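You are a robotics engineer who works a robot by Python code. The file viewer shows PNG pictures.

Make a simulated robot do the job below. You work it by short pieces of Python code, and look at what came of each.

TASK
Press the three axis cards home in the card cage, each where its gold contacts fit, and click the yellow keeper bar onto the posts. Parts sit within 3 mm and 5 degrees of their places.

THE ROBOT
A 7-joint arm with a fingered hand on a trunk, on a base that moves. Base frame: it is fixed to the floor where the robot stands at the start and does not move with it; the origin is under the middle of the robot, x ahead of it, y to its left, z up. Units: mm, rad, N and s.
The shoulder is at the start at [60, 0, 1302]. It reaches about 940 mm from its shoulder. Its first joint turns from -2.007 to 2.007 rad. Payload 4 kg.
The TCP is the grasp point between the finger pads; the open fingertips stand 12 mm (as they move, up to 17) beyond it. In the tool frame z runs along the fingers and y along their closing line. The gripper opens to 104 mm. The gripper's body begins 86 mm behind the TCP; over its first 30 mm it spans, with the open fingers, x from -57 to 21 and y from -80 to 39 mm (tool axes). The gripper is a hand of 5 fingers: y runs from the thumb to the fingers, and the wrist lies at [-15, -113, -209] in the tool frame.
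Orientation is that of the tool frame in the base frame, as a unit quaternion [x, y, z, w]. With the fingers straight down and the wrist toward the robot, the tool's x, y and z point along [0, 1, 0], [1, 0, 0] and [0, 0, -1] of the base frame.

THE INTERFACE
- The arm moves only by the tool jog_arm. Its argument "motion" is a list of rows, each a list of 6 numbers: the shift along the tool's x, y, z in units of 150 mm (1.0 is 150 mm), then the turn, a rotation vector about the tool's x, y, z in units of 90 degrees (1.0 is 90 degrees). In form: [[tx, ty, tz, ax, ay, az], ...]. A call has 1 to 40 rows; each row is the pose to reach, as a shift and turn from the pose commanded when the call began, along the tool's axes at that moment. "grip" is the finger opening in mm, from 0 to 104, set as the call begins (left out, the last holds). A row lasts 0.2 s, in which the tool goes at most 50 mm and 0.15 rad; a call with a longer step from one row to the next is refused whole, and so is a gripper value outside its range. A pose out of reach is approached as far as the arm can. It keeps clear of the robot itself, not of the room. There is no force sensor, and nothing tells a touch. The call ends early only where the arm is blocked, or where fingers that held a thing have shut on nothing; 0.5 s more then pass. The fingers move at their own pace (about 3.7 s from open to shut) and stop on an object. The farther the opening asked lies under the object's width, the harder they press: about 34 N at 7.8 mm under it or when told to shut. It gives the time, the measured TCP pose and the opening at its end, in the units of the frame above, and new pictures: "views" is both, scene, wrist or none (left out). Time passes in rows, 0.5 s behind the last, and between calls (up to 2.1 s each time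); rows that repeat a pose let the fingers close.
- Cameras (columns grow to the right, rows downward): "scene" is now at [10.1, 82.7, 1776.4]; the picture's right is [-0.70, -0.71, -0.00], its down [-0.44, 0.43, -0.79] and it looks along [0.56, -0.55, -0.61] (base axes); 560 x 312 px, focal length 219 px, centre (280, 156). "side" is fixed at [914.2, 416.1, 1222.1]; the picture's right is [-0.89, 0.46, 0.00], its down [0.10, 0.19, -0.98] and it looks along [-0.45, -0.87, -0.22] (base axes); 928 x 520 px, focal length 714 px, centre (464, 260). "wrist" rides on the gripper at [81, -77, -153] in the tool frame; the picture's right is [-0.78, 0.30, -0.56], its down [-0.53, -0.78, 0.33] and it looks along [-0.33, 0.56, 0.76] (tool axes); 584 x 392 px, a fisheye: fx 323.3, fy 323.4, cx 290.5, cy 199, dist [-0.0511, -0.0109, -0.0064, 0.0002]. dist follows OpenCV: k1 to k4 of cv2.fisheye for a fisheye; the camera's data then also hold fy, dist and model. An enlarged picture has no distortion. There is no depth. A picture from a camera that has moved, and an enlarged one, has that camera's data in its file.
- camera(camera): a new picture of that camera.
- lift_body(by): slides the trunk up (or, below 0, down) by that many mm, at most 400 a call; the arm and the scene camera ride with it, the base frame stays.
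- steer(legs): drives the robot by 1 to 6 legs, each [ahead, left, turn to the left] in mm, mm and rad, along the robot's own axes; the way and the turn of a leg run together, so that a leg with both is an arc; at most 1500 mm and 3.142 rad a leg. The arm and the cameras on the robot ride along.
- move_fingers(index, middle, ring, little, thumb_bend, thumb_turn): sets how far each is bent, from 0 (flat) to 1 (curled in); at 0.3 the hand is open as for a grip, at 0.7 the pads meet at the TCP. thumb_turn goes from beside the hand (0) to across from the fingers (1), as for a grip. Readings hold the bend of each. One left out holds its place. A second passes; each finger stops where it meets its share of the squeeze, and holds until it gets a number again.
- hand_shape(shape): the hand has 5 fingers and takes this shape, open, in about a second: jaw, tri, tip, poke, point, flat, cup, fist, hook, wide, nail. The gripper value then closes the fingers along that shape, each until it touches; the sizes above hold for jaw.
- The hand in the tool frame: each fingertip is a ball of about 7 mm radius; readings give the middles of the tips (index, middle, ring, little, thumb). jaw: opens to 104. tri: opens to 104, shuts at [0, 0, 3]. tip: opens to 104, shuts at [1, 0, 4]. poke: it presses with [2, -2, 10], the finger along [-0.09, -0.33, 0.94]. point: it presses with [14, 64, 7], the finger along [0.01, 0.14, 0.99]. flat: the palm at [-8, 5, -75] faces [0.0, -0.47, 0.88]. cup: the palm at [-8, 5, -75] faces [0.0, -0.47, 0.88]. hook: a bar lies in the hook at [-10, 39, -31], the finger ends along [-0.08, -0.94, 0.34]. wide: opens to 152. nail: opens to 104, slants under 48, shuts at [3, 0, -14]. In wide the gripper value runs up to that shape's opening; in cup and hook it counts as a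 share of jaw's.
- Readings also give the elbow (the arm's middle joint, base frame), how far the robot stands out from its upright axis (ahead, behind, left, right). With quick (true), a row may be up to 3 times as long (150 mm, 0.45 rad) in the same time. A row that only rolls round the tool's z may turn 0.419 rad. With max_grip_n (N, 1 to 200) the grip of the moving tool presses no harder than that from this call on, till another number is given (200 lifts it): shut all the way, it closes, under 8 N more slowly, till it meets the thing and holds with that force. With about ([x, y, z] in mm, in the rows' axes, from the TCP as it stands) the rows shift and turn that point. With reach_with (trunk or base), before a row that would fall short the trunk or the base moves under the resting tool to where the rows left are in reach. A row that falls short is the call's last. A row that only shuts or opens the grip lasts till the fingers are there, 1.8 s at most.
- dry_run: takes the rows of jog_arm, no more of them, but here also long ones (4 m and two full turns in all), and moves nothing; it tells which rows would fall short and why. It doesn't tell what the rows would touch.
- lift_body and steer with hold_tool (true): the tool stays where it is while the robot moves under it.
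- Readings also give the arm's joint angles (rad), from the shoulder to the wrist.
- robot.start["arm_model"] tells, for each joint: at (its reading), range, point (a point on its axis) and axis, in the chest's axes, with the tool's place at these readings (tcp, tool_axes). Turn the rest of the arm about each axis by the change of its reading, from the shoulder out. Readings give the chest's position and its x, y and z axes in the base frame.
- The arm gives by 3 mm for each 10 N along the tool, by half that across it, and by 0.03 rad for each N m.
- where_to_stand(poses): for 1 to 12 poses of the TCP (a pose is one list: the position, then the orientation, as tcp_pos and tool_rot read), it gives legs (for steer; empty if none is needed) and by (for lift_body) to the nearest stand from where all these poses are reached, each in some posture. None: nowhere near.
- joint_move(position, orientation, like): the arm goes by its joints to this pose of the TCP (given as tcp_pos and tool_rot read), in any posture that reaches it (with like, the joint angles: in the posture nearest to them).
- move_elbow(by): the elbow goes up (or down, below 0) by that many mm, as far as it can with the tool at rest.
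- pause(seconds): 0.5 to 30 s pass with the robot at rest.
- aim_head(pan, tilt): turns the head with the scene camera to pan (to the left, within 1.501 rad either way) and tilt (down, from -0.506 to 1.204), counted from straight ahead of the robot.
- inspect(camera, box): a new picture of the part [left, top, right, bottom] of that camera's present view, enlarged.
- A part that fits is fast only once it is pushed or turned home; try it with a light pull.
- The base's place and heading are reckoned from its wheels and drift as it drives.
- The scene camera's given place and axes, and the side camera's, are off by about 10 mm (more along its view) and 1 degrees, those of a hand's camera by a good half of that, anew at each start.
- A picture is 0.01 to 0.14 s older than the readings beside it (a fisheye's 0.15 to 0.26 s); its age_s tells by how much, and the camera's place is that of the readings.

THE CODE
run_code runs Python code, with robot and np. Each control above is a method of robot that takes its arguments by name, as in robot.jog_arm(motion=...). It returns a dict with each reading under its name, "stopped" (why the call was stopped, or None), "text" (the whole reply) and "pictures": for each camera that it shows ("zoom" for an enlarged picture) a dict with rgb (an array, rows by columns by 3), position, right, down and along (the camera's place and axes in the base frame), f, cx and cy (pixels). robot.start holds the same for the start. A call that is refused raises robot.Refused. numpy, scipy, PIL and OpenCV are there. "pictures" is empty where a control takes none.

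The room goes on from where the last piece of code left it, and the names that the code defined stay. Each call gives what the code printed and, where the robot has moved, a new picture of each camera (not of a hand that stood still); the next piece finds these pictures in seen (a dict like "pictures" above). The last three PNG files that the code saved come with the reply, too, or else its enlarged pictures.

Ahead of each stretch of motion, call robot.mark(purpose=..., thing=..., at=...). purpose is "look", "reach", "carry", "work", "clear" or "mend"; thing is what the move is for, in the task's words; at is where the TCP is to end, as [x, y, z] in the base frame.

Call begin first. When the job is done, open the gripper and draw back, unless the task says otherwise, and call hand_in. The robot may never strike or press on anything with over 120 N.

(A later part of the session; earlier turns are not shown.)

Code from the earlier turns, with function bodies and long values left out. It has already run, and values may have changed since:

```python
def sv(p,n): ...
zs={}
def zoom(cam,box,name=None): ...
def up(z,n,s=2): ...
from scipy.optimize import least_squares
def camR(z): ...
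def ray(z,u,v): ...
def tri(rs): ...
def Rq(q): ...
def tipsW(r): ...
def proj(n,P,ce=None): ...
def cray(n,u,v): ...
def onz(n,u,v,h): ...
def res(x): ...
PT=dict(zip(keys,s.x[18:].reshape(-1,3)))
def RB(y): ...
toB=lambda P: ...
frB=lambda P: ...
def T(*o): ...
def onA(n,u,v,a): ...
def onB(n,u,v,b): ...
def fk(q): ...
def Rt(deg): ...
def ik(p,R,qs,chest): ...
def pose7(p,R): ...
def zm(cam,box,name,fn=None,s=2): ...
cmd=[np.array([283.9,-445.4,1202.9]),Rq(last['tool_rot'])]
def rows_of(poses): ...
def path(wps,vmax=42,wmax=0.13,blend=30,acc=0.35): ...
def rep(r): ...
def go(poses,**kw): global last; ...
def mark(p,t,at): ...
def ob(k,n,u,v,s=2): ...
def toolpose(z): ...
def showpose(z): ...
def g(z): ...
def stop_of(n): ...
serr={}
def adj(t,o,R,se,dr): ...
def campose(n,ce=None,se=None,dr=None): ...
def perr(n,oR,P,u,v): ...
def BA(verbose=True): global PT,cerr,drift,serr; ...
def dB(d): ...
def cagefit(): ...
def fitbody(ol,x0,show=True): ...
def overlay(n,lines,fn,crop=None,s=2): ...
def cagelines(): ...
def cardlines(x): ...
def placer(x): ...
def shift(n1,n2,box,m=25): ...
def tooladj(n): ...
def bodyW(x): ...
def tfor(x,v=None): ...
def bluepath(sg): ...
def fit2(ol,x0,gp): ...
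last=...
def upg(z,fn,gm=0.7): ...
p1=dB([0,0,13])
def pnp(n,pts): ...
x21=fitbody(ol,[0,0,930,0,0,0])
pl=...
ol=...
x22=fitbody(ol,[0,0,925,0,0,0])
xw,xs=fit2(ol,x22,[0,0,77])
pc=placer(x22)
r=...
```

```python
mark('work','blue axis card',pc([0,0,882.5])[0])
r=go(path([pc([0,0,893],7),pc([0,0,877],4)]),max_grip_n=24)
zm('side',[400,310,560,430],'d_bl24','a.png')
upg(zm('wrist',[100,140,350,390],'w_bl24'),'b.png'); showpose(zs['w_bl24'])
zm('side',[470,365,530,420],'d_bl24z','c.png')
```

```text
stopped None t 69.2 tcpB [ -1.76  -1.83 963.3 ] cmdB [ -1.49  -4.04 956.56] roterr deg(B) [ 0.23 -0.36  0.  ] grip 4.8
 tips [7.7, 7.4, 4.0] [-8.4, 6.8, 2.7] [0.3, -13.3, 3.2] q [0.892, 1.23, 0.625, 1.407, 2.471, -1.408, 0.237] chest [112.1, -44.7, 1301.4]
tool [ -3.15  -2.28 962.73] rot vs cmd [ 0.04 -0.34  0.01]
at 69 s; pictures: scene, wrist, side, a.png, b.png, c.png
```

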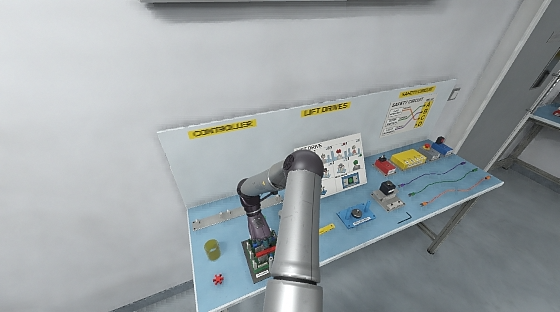

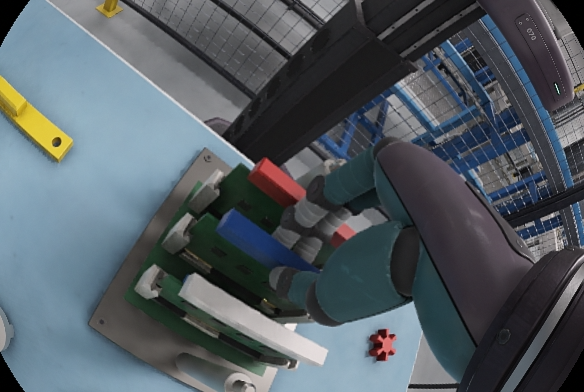

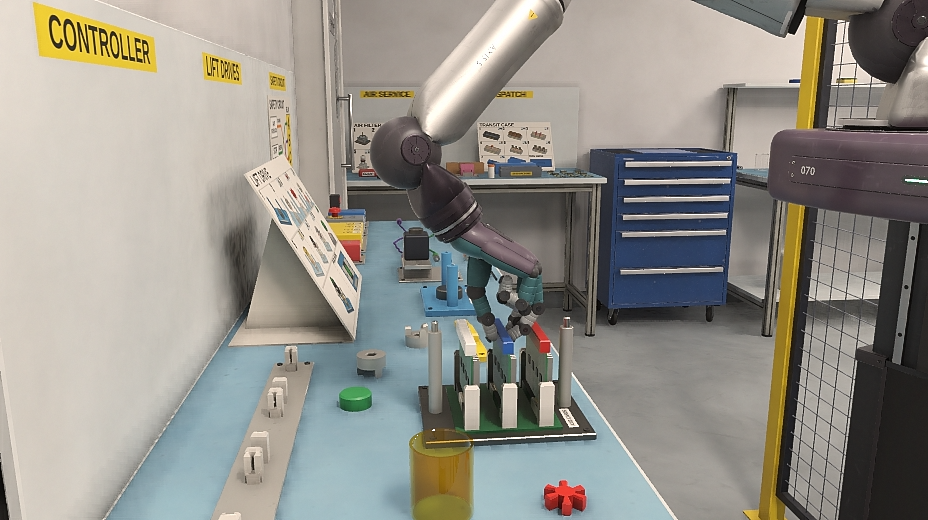

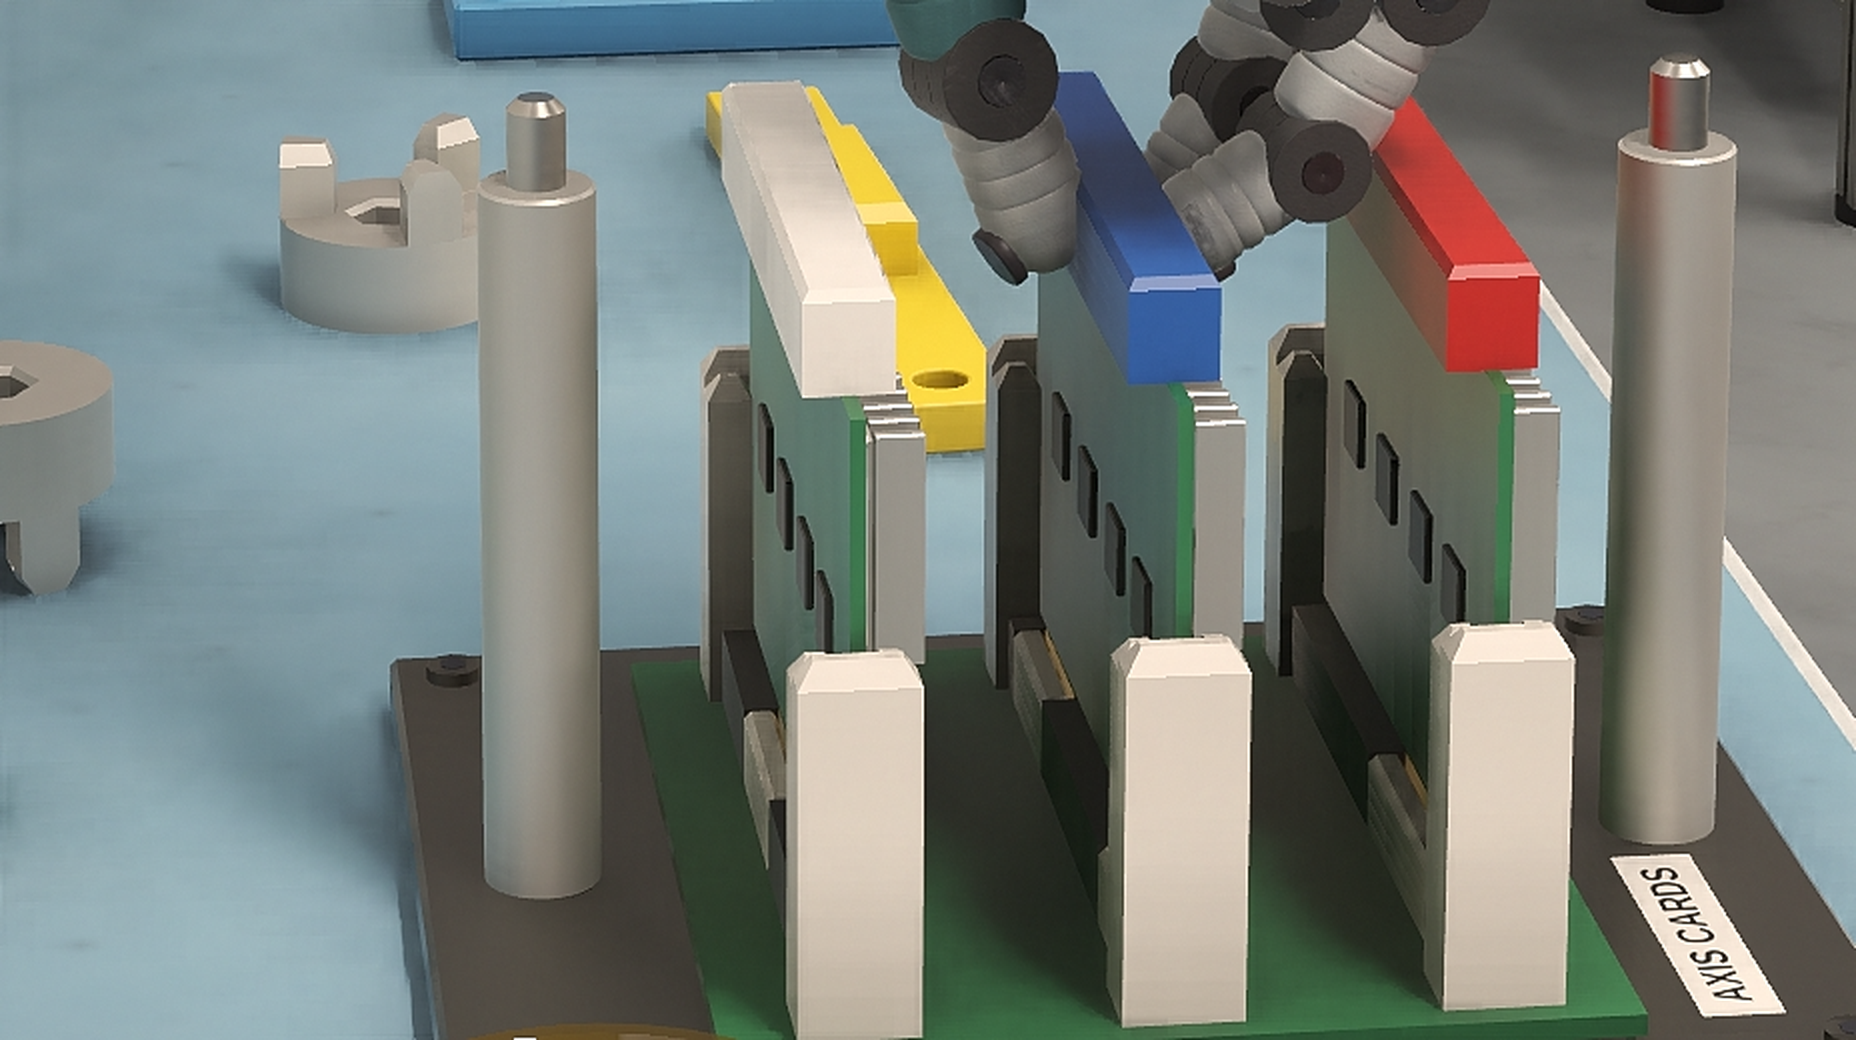

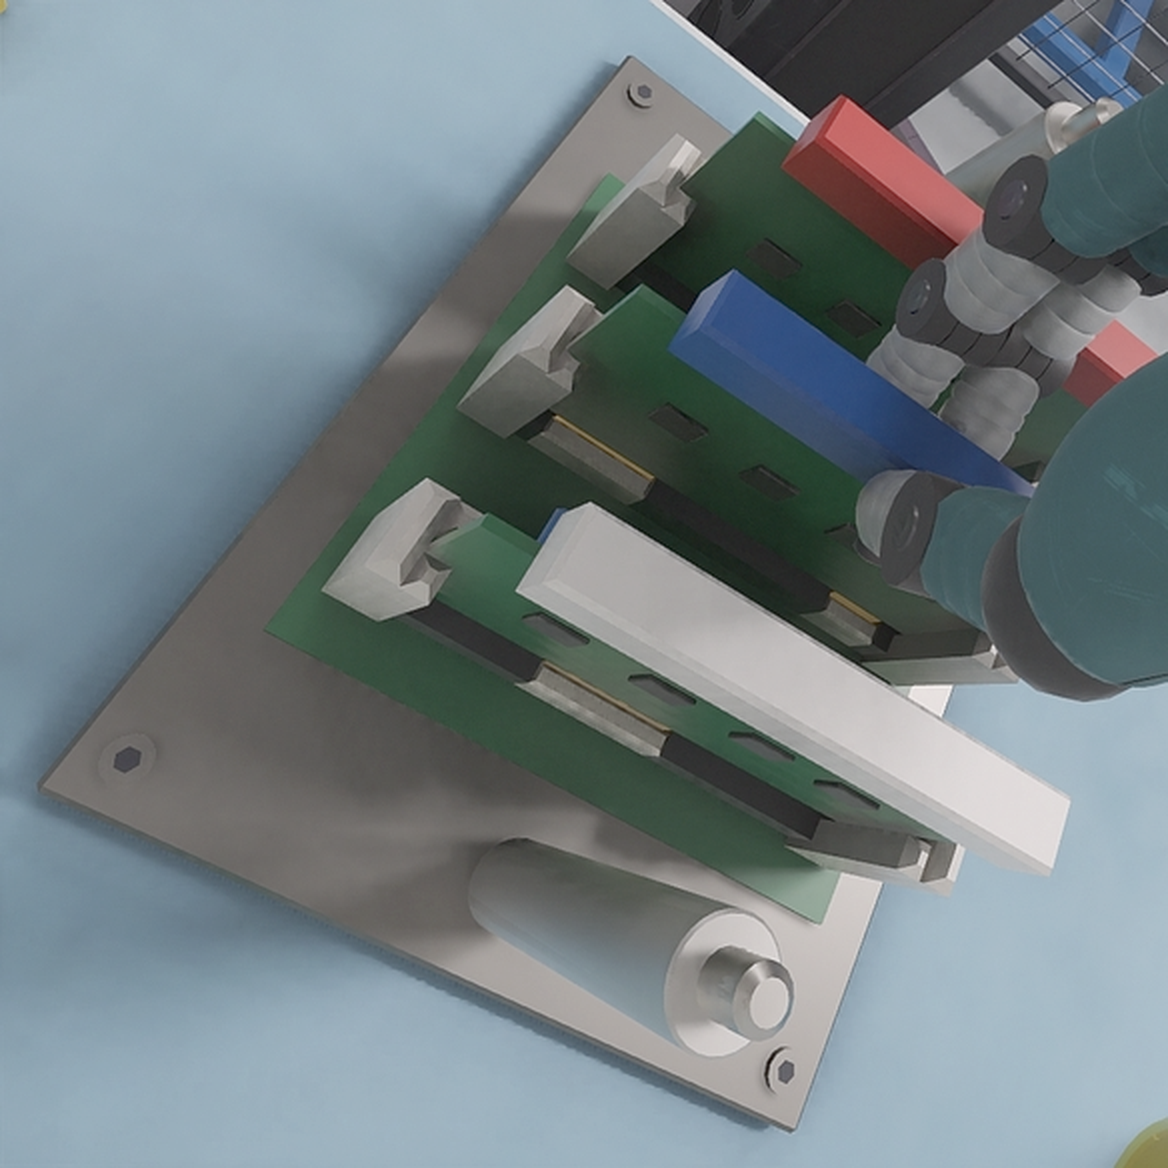

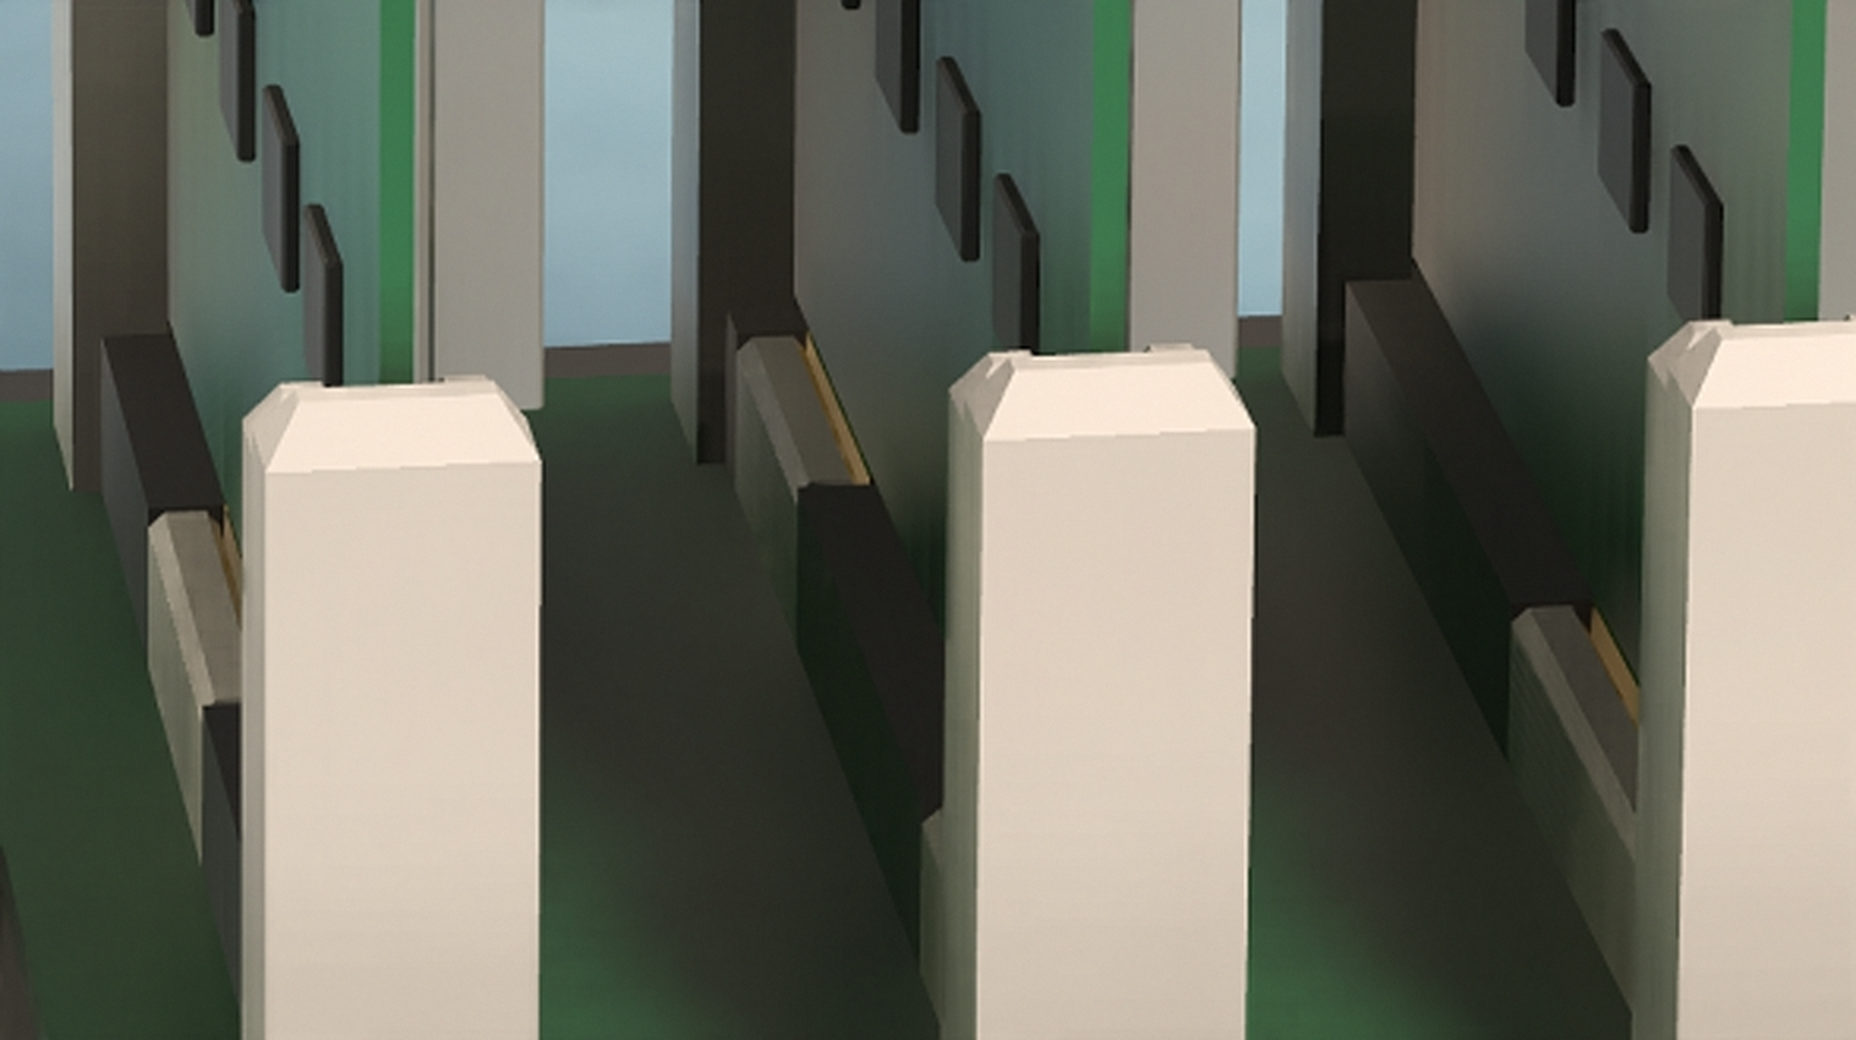

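```python
r=go(path([pc([0,0,884.6],4)]))
zm('side',[400,310,560,430],'d_bl25'); zm('side',[470,365,530,420],'d_bl25z')
print('card moved (right, up) mm',shift('d_bl24','d_bl25',(1125,280,1225,430)),shift('d_bl24z','d_bl25z',(880,20,1060,330)),'finger',shift('d_bl24','d_bl25',(1275,125,1370,220)))
upg(zm('wrist',[0,50,110,190],'w_bar25'),'a.png',0.9); showpose(zs['w_bar25'])
zm('side',[390,300,510,375],'d_bar25','b.png')
print('coupling',toB(onz('s_bar',484/2,150/2,879)),'bar',toB(PT['hL']),toB(PT['hR']))
```

```text
stopped None t 70.3 tcpB [ -2.18  -1.57 963.2 ] cmdB [ -1.49  -4.04 964.16] roterr deg(B) [ 0.2  -0.21  0.  ] grip 4.3
 tips [7.7, 7.4, 4.0] [-8.4, 6.8, 2.7] [0.3, -13.3, 3.2] q [0.892, 1.227, 0.625, 1.408, 2.471, -1.41, 0.237] chest [112.7, -45.0, 1300.9]
card moved (right, up) mm (array([-0.01,  0.  ]), 0.991) (array([-0.01, -0.  ]), 0.997) finger (array([0.02, 0.63]), 0.95)
tool [ -4.21  -0.59 962.89] rot vs cmd [ 0.08 -0.18  0.09]
coupling [  83.22 -265.54  879.  ] bar [  -3.02 -188.13  869.92] [   8.2  -343.37  869.89]
at 70 s; pictures: scene, wrist, side, a.png, b.png
```

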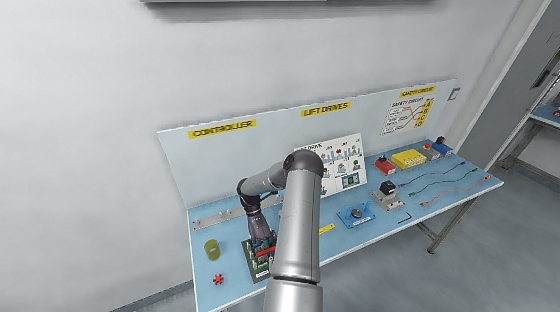

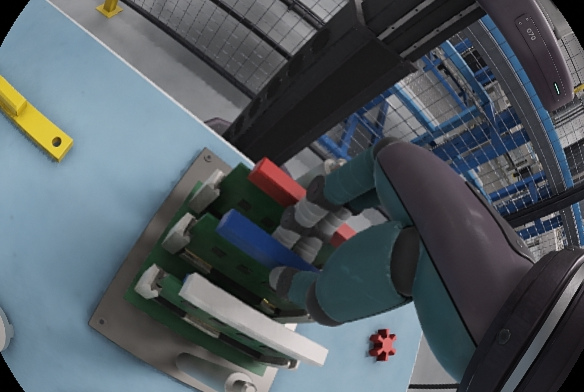

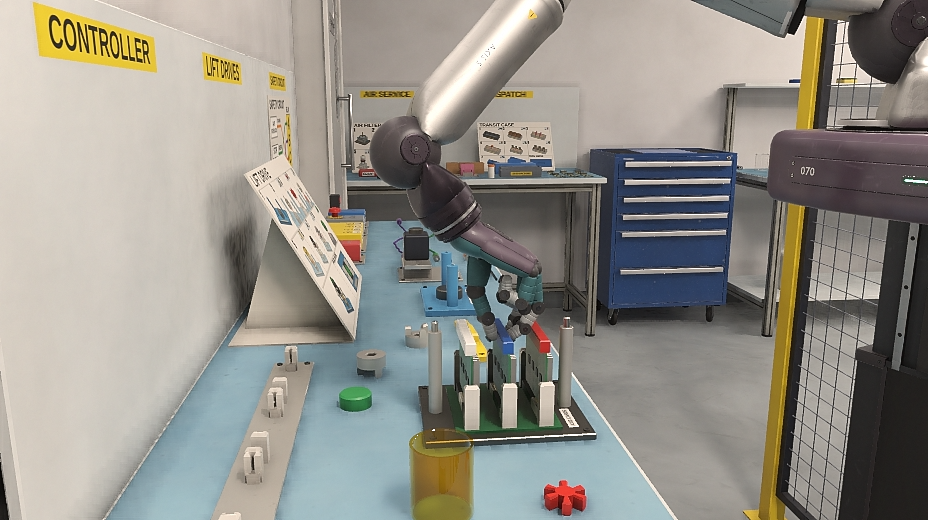

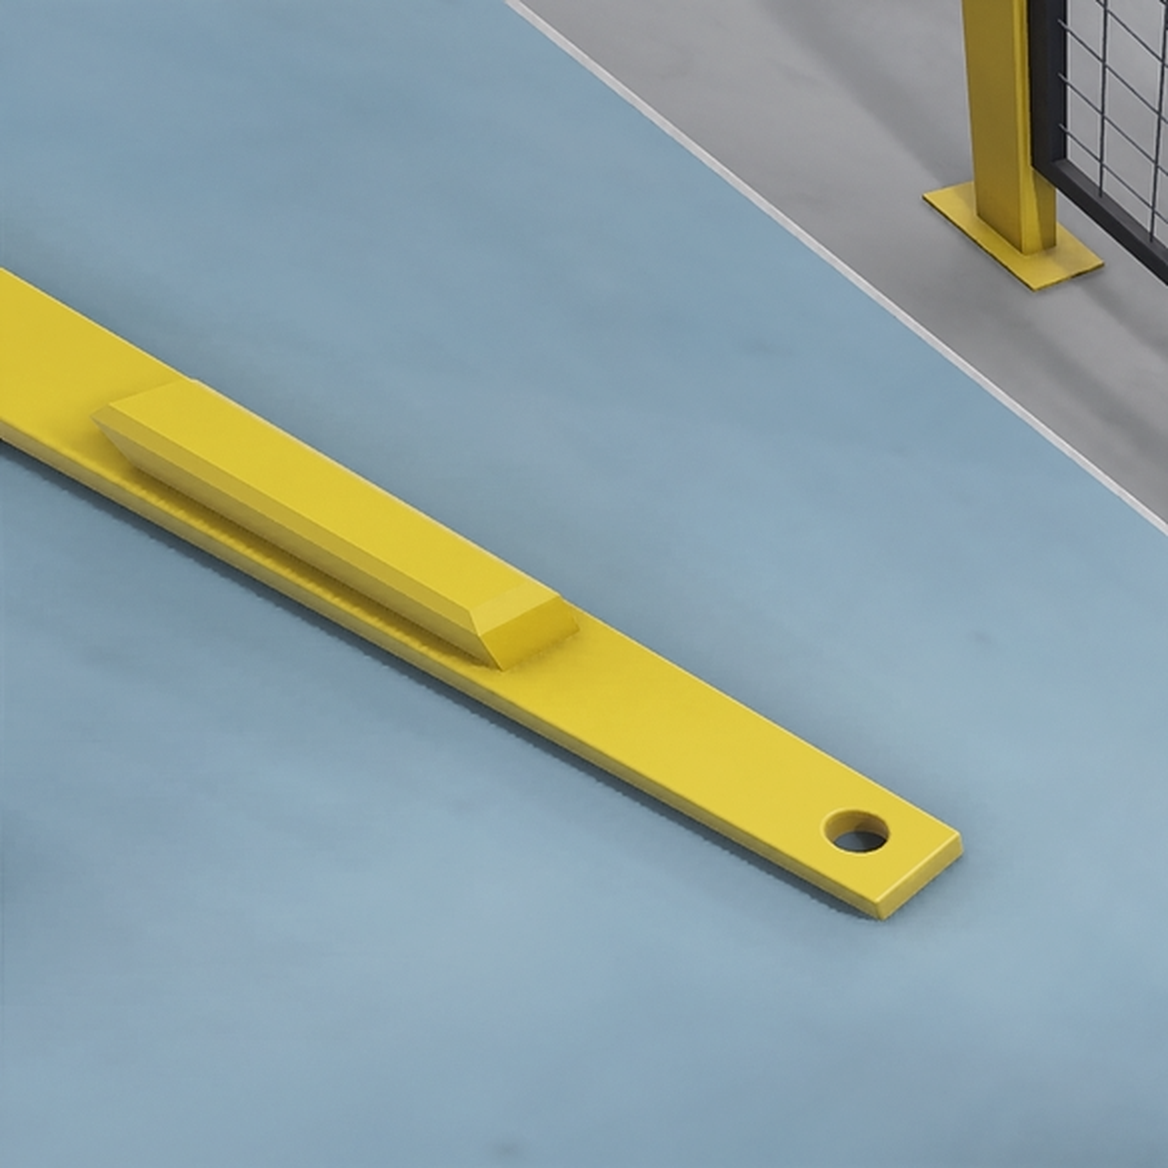

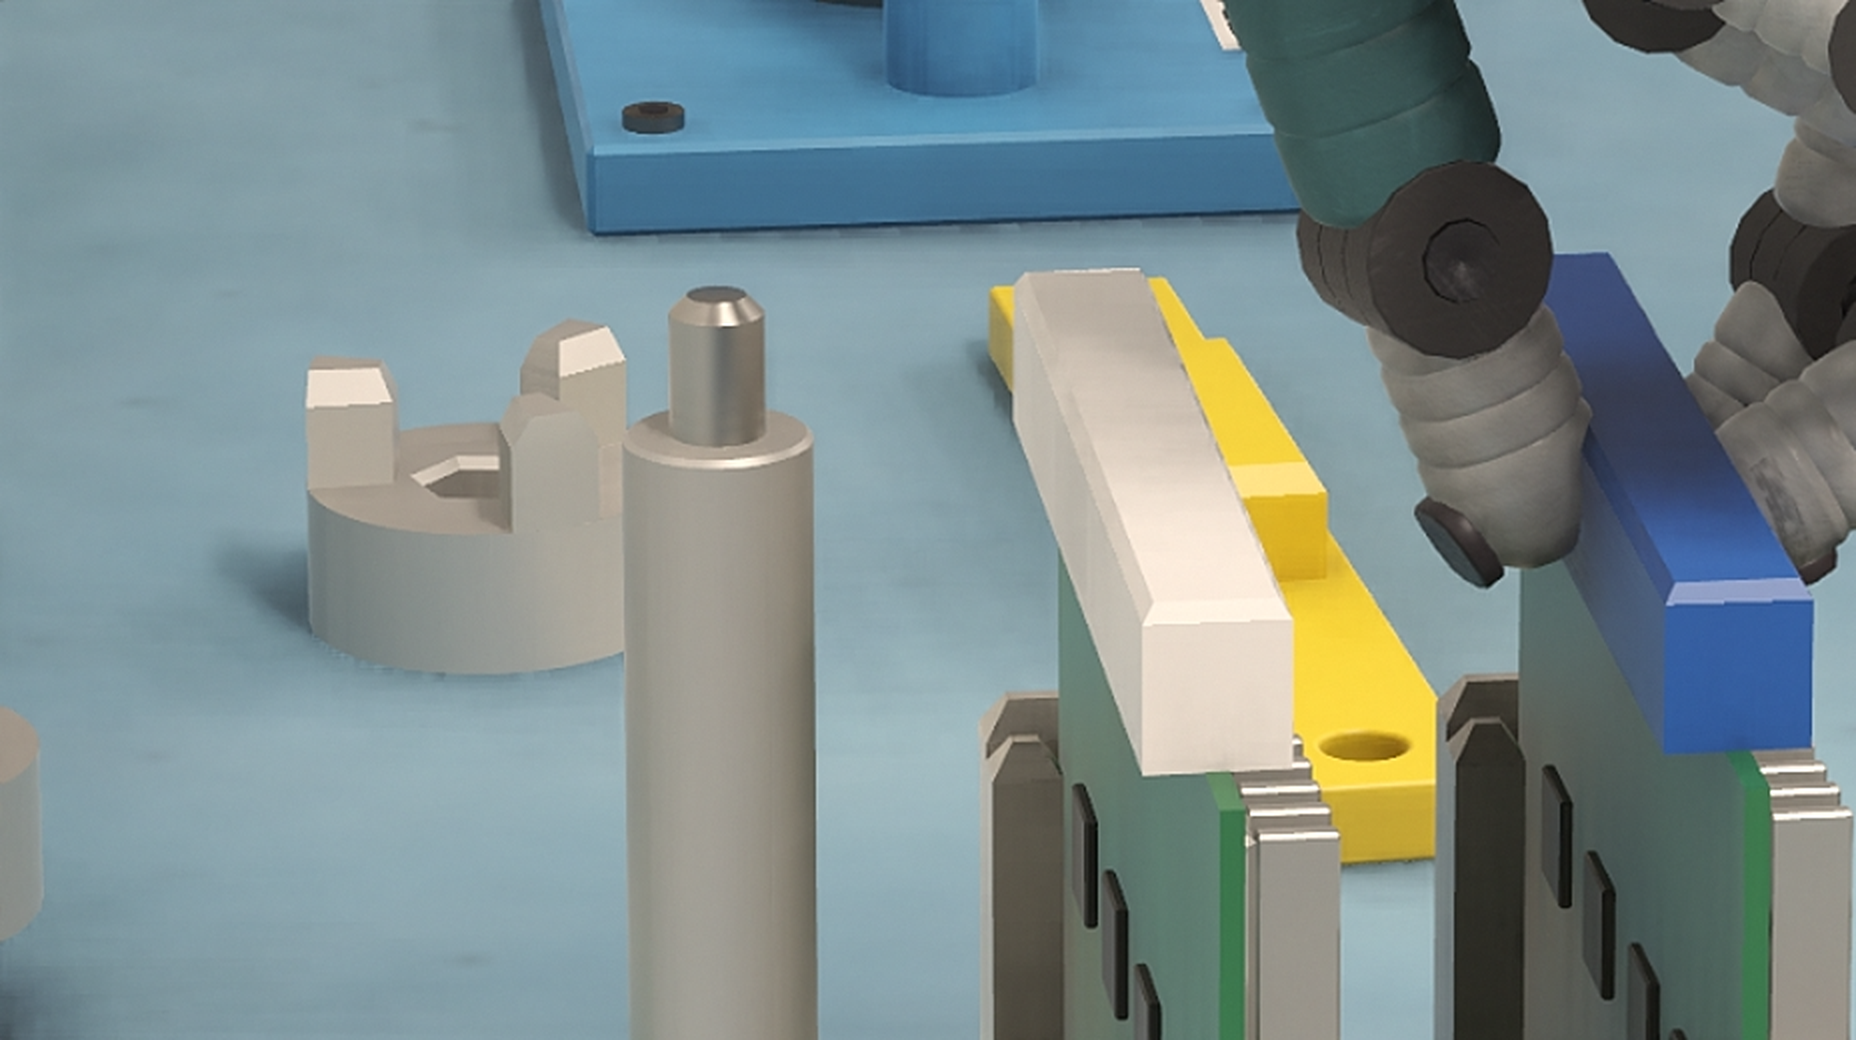

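```python
hb=toB(PT['hL'])-toB(PT['hR']); byaw=np.degrees(np.arctan2(-hb[0],hb[1])); bcn=toB((PT['hL']+PT['hR'])/2); print(byaw,bcn)
Rb_=Rt(-180+byaw+1); tb=np.array([bcn[0]-0.3,bcn[1]-2.3,879.5])
wps=[(dB([0.8,0,38]),cmd[1],24),(frB([0,-95,1004]),Rb_),(frB([tb[0],tb[1]+12,935]),Rb_),(frB([tb[0],tb[1],905]),Rb_,25),(frB(tb),Rb_,12)]
pl=path(wps); pl+=pl[-1:]
d=robot.dry_run(motion=rows_of(pl+[(frB([tb[0],tb[1],930]),Rb_),(frB([0,-200,1010]),Rt(-150)),(frB([0,-100,1020]),Rt(-120)),(frB([0,0,1010]),Rt(-90)),(frB([0,0,980]),Rt(-90))]))['text']; print(len(pl),d)
if d.startswith('every'):
    mark('clear','blue axis card',wps[0][0])
    r=go([(cmd[0],cmd[1])],grip=18); showpose(robot.camera(camera='wrist')['pictures']['wrist'])
    mark('reach','yellow keeper bar',frB(tb))
    r=go(pl,grip=28)
    zm('side',[420,290,540,375],'d_bar26','a.png')
    upg(zm('wrist',[90,120,360,390],'w_bar26'),'b.png',0.9); showpose(zs['w_bar26'])
```

```text
4.133599353947226 [   2.59 -265.75  869.9 ]
15 every row is in reach
fingertips at the last pose, as now bent (base frame): [[524.0, -278.0, 977.0], [509.0, -272.0, 978.0], [497.0, -254.0, 1047.0], [486.0, -249.0, 1051.0], [523.0, -256.0, 978.0]]
stopped None t 71.8 tcpB [ -1.16  -2.57 966.1 ] cmdB [ -1.49  -4.04 964.16] roterr deg(B) [ 0.2  -0.21  0.16] grip 17.7
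 tips [8.2, 15.8, 4.4] [-9.2, 14.5, 3.7] [0.1, -17.2, 2.3] q [0.894, 1.225, 0.627, 1.407, 2.471, -1.415, 0.236] chest [112.7, -45.6, 1301.1]
tool [ -3.03  -3.58 965.6 ] rot vs cmd [ 0.11 -0.14  0.14]
stopped None t 75.1 tcpB [   1.59 -265.78  881.  ] cmdB [   2.29 -268.05  879.5 ] roterr deg(B) [0.16 0.04 0.  ] grip 28.3
 tips [8.3, 21.8, 4.0] [-9.1, 22.1, 3.9] [0.0, -22.6, 3.6] q [1.11, 1.559, 0.48, 0.778, 2.271, -1.515, -0.325] chest [110.3, -46.3, 1301.3]
tool [  -0.92 -266.33  881.18] rot vs cmd [0.14 0.06 0.15]
at 75 s; pictures: scene, wrist, side, a.png, b.png
```

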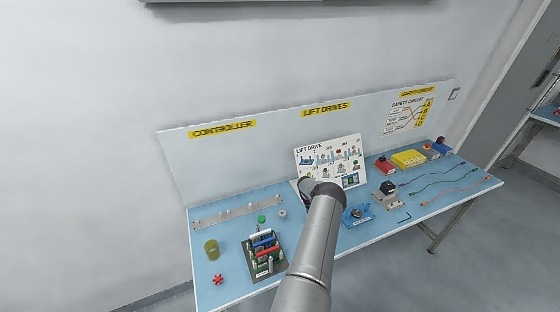

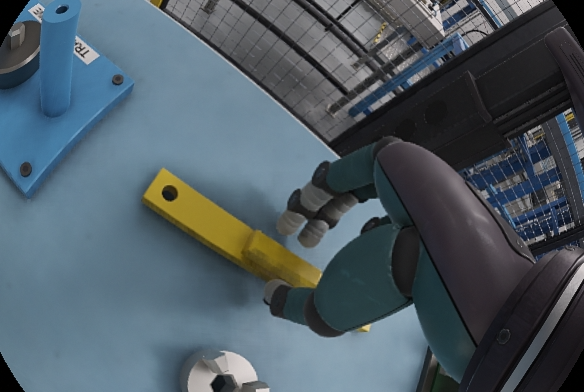

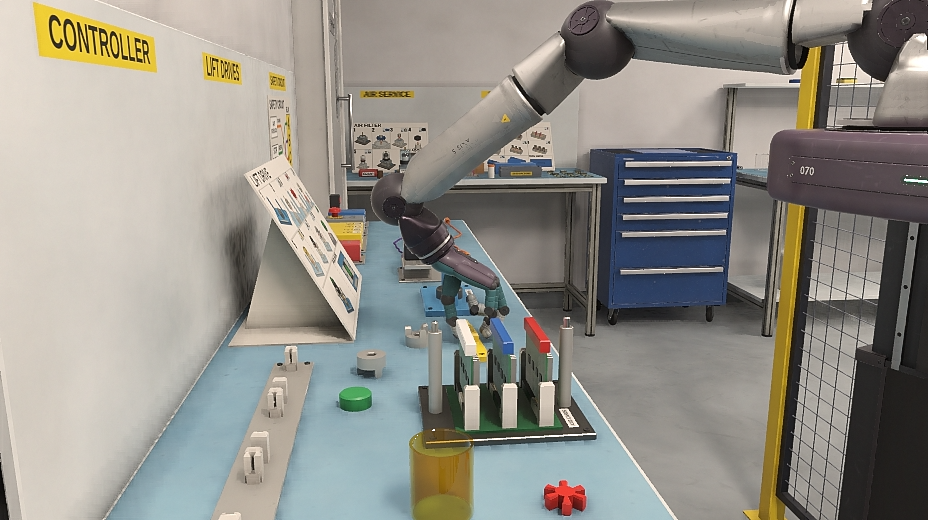

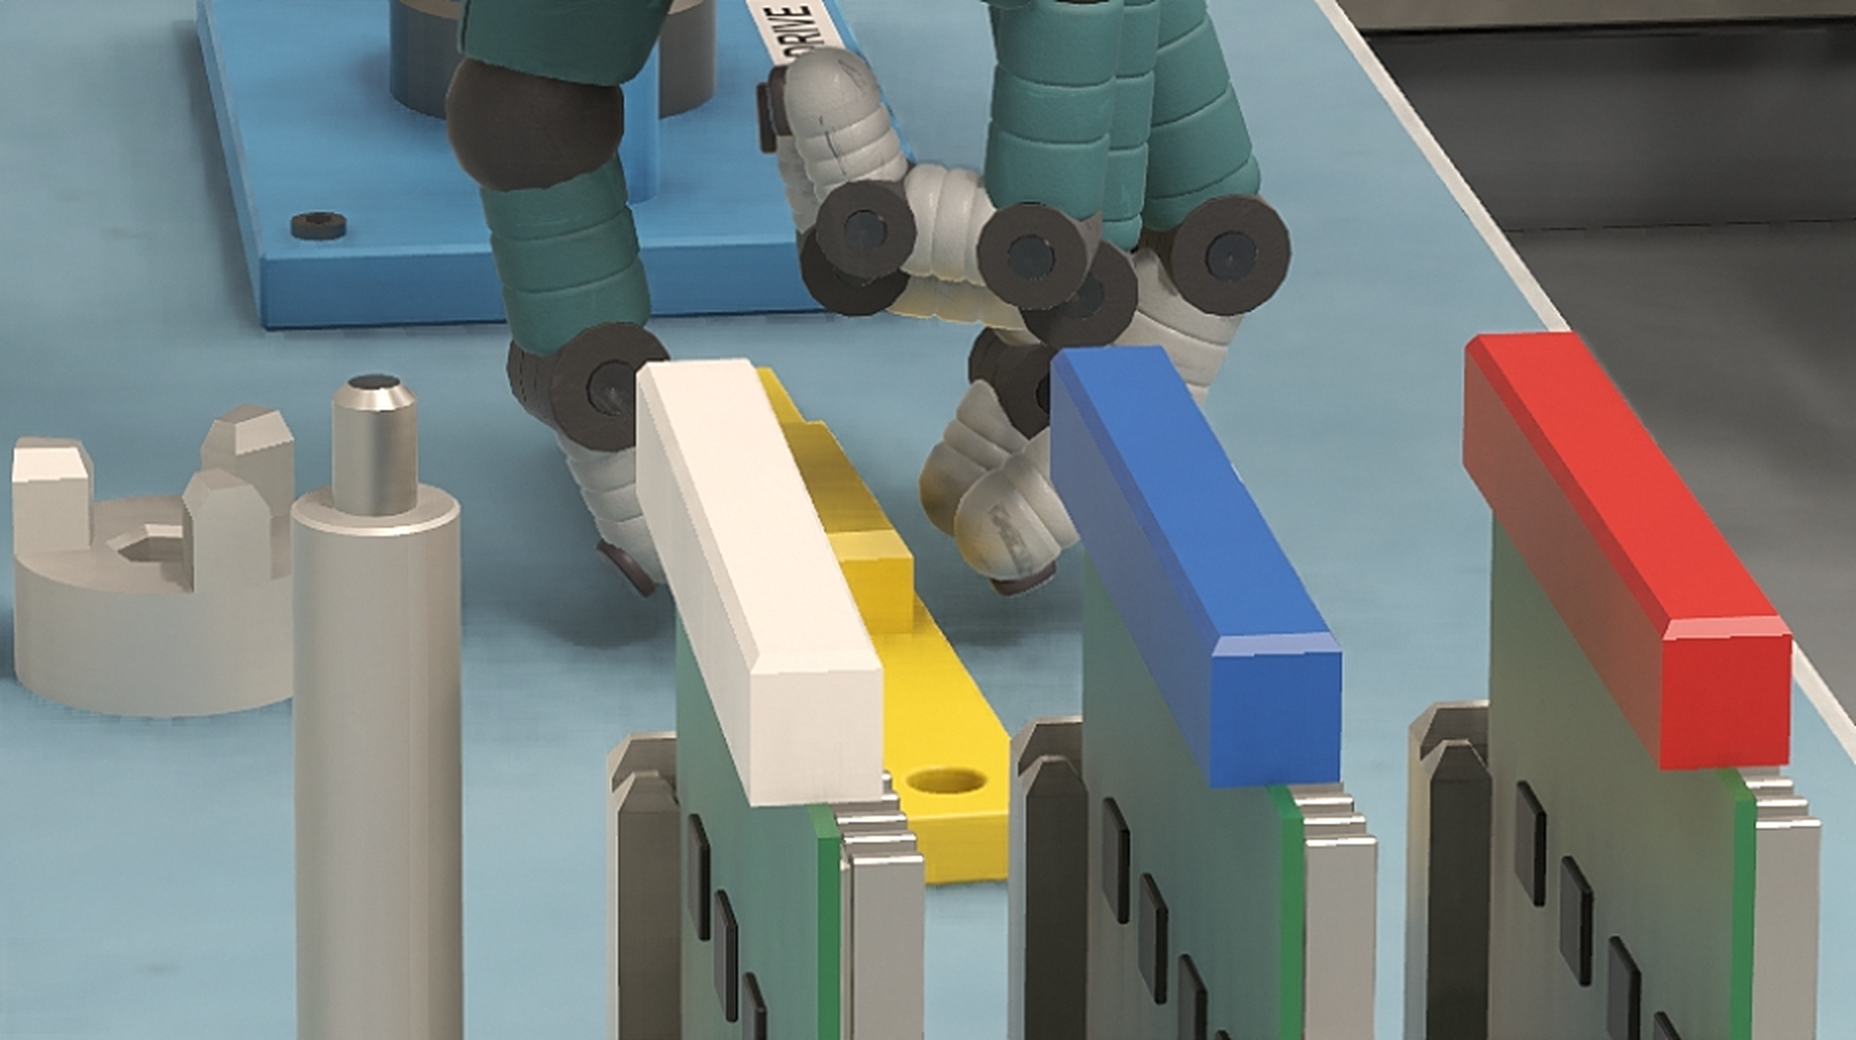

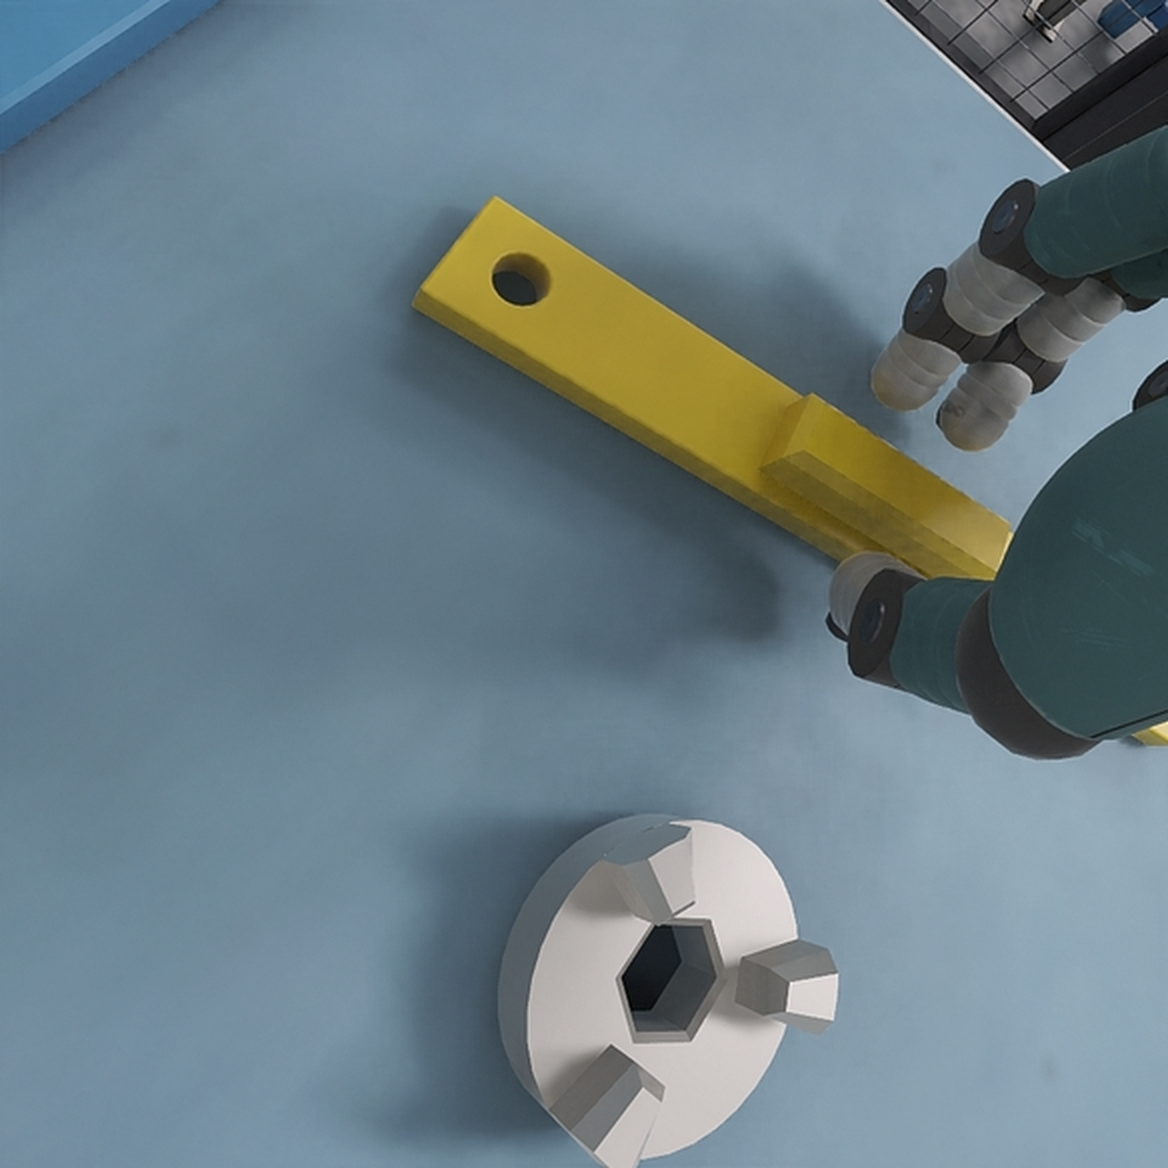

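```python
tw=toB(tipsW(last)); print(tw[[0,1,4]])
m=onB('d_bar26',1008/2,528/2,tw[1][1]); print('middle tip',m,'rib side top',onB('d_bar26',913/2,557/2,-241.2),'rib foot',onB('d_bar26',913/2,631/2,-241.2))
dz=float(np.clip(876.2-m[2],-1.5,0.5)); print(dz)
r=go([(dB([0.7,0,dz]),cmd[1])]*6,grip=0,max_grip_n=12); print(r['bend'])
zm('side',[420,290,540,375],'d_bar27','a.png')
upg(zm('wrist',[120,120,390,390],'w_bar27'),'b.png',0.9)
```

```text
[[ -19.38 -275.99  876.99]
 [ -21.24 -258.69  877.13]
 [  24.1  -263.75  877.39]]
middle tip [ -20.52 -258.69  877.5 ] rib side top [  -6.04 -241.2   879.96] rib foot [  -6.08 -241.2   870.28]
-1.298168632971624
stopped None t 77.0 tcpB [   1.83 -266.12  878.6 ] cmdB [   2.99 -268.05  878.2 ] roterr deg(B) [0.06 0.1  0.  ] grip 9.7
 tips [9.1, 11.0, 3.7] [-10.4, 11.7, 4.5] [0.1, -13.7, 2.9] q [1.108, 1.564, 0.48, 0.77, 2.271, -1.517, -0.326] chest [110.3, -46.2, 1301.3]
[0.67, 0.66, 0.99, 1.0, 0.66, 1.0]
at 77 s; pictures: scene, wrist, side, a.png, b.png
```

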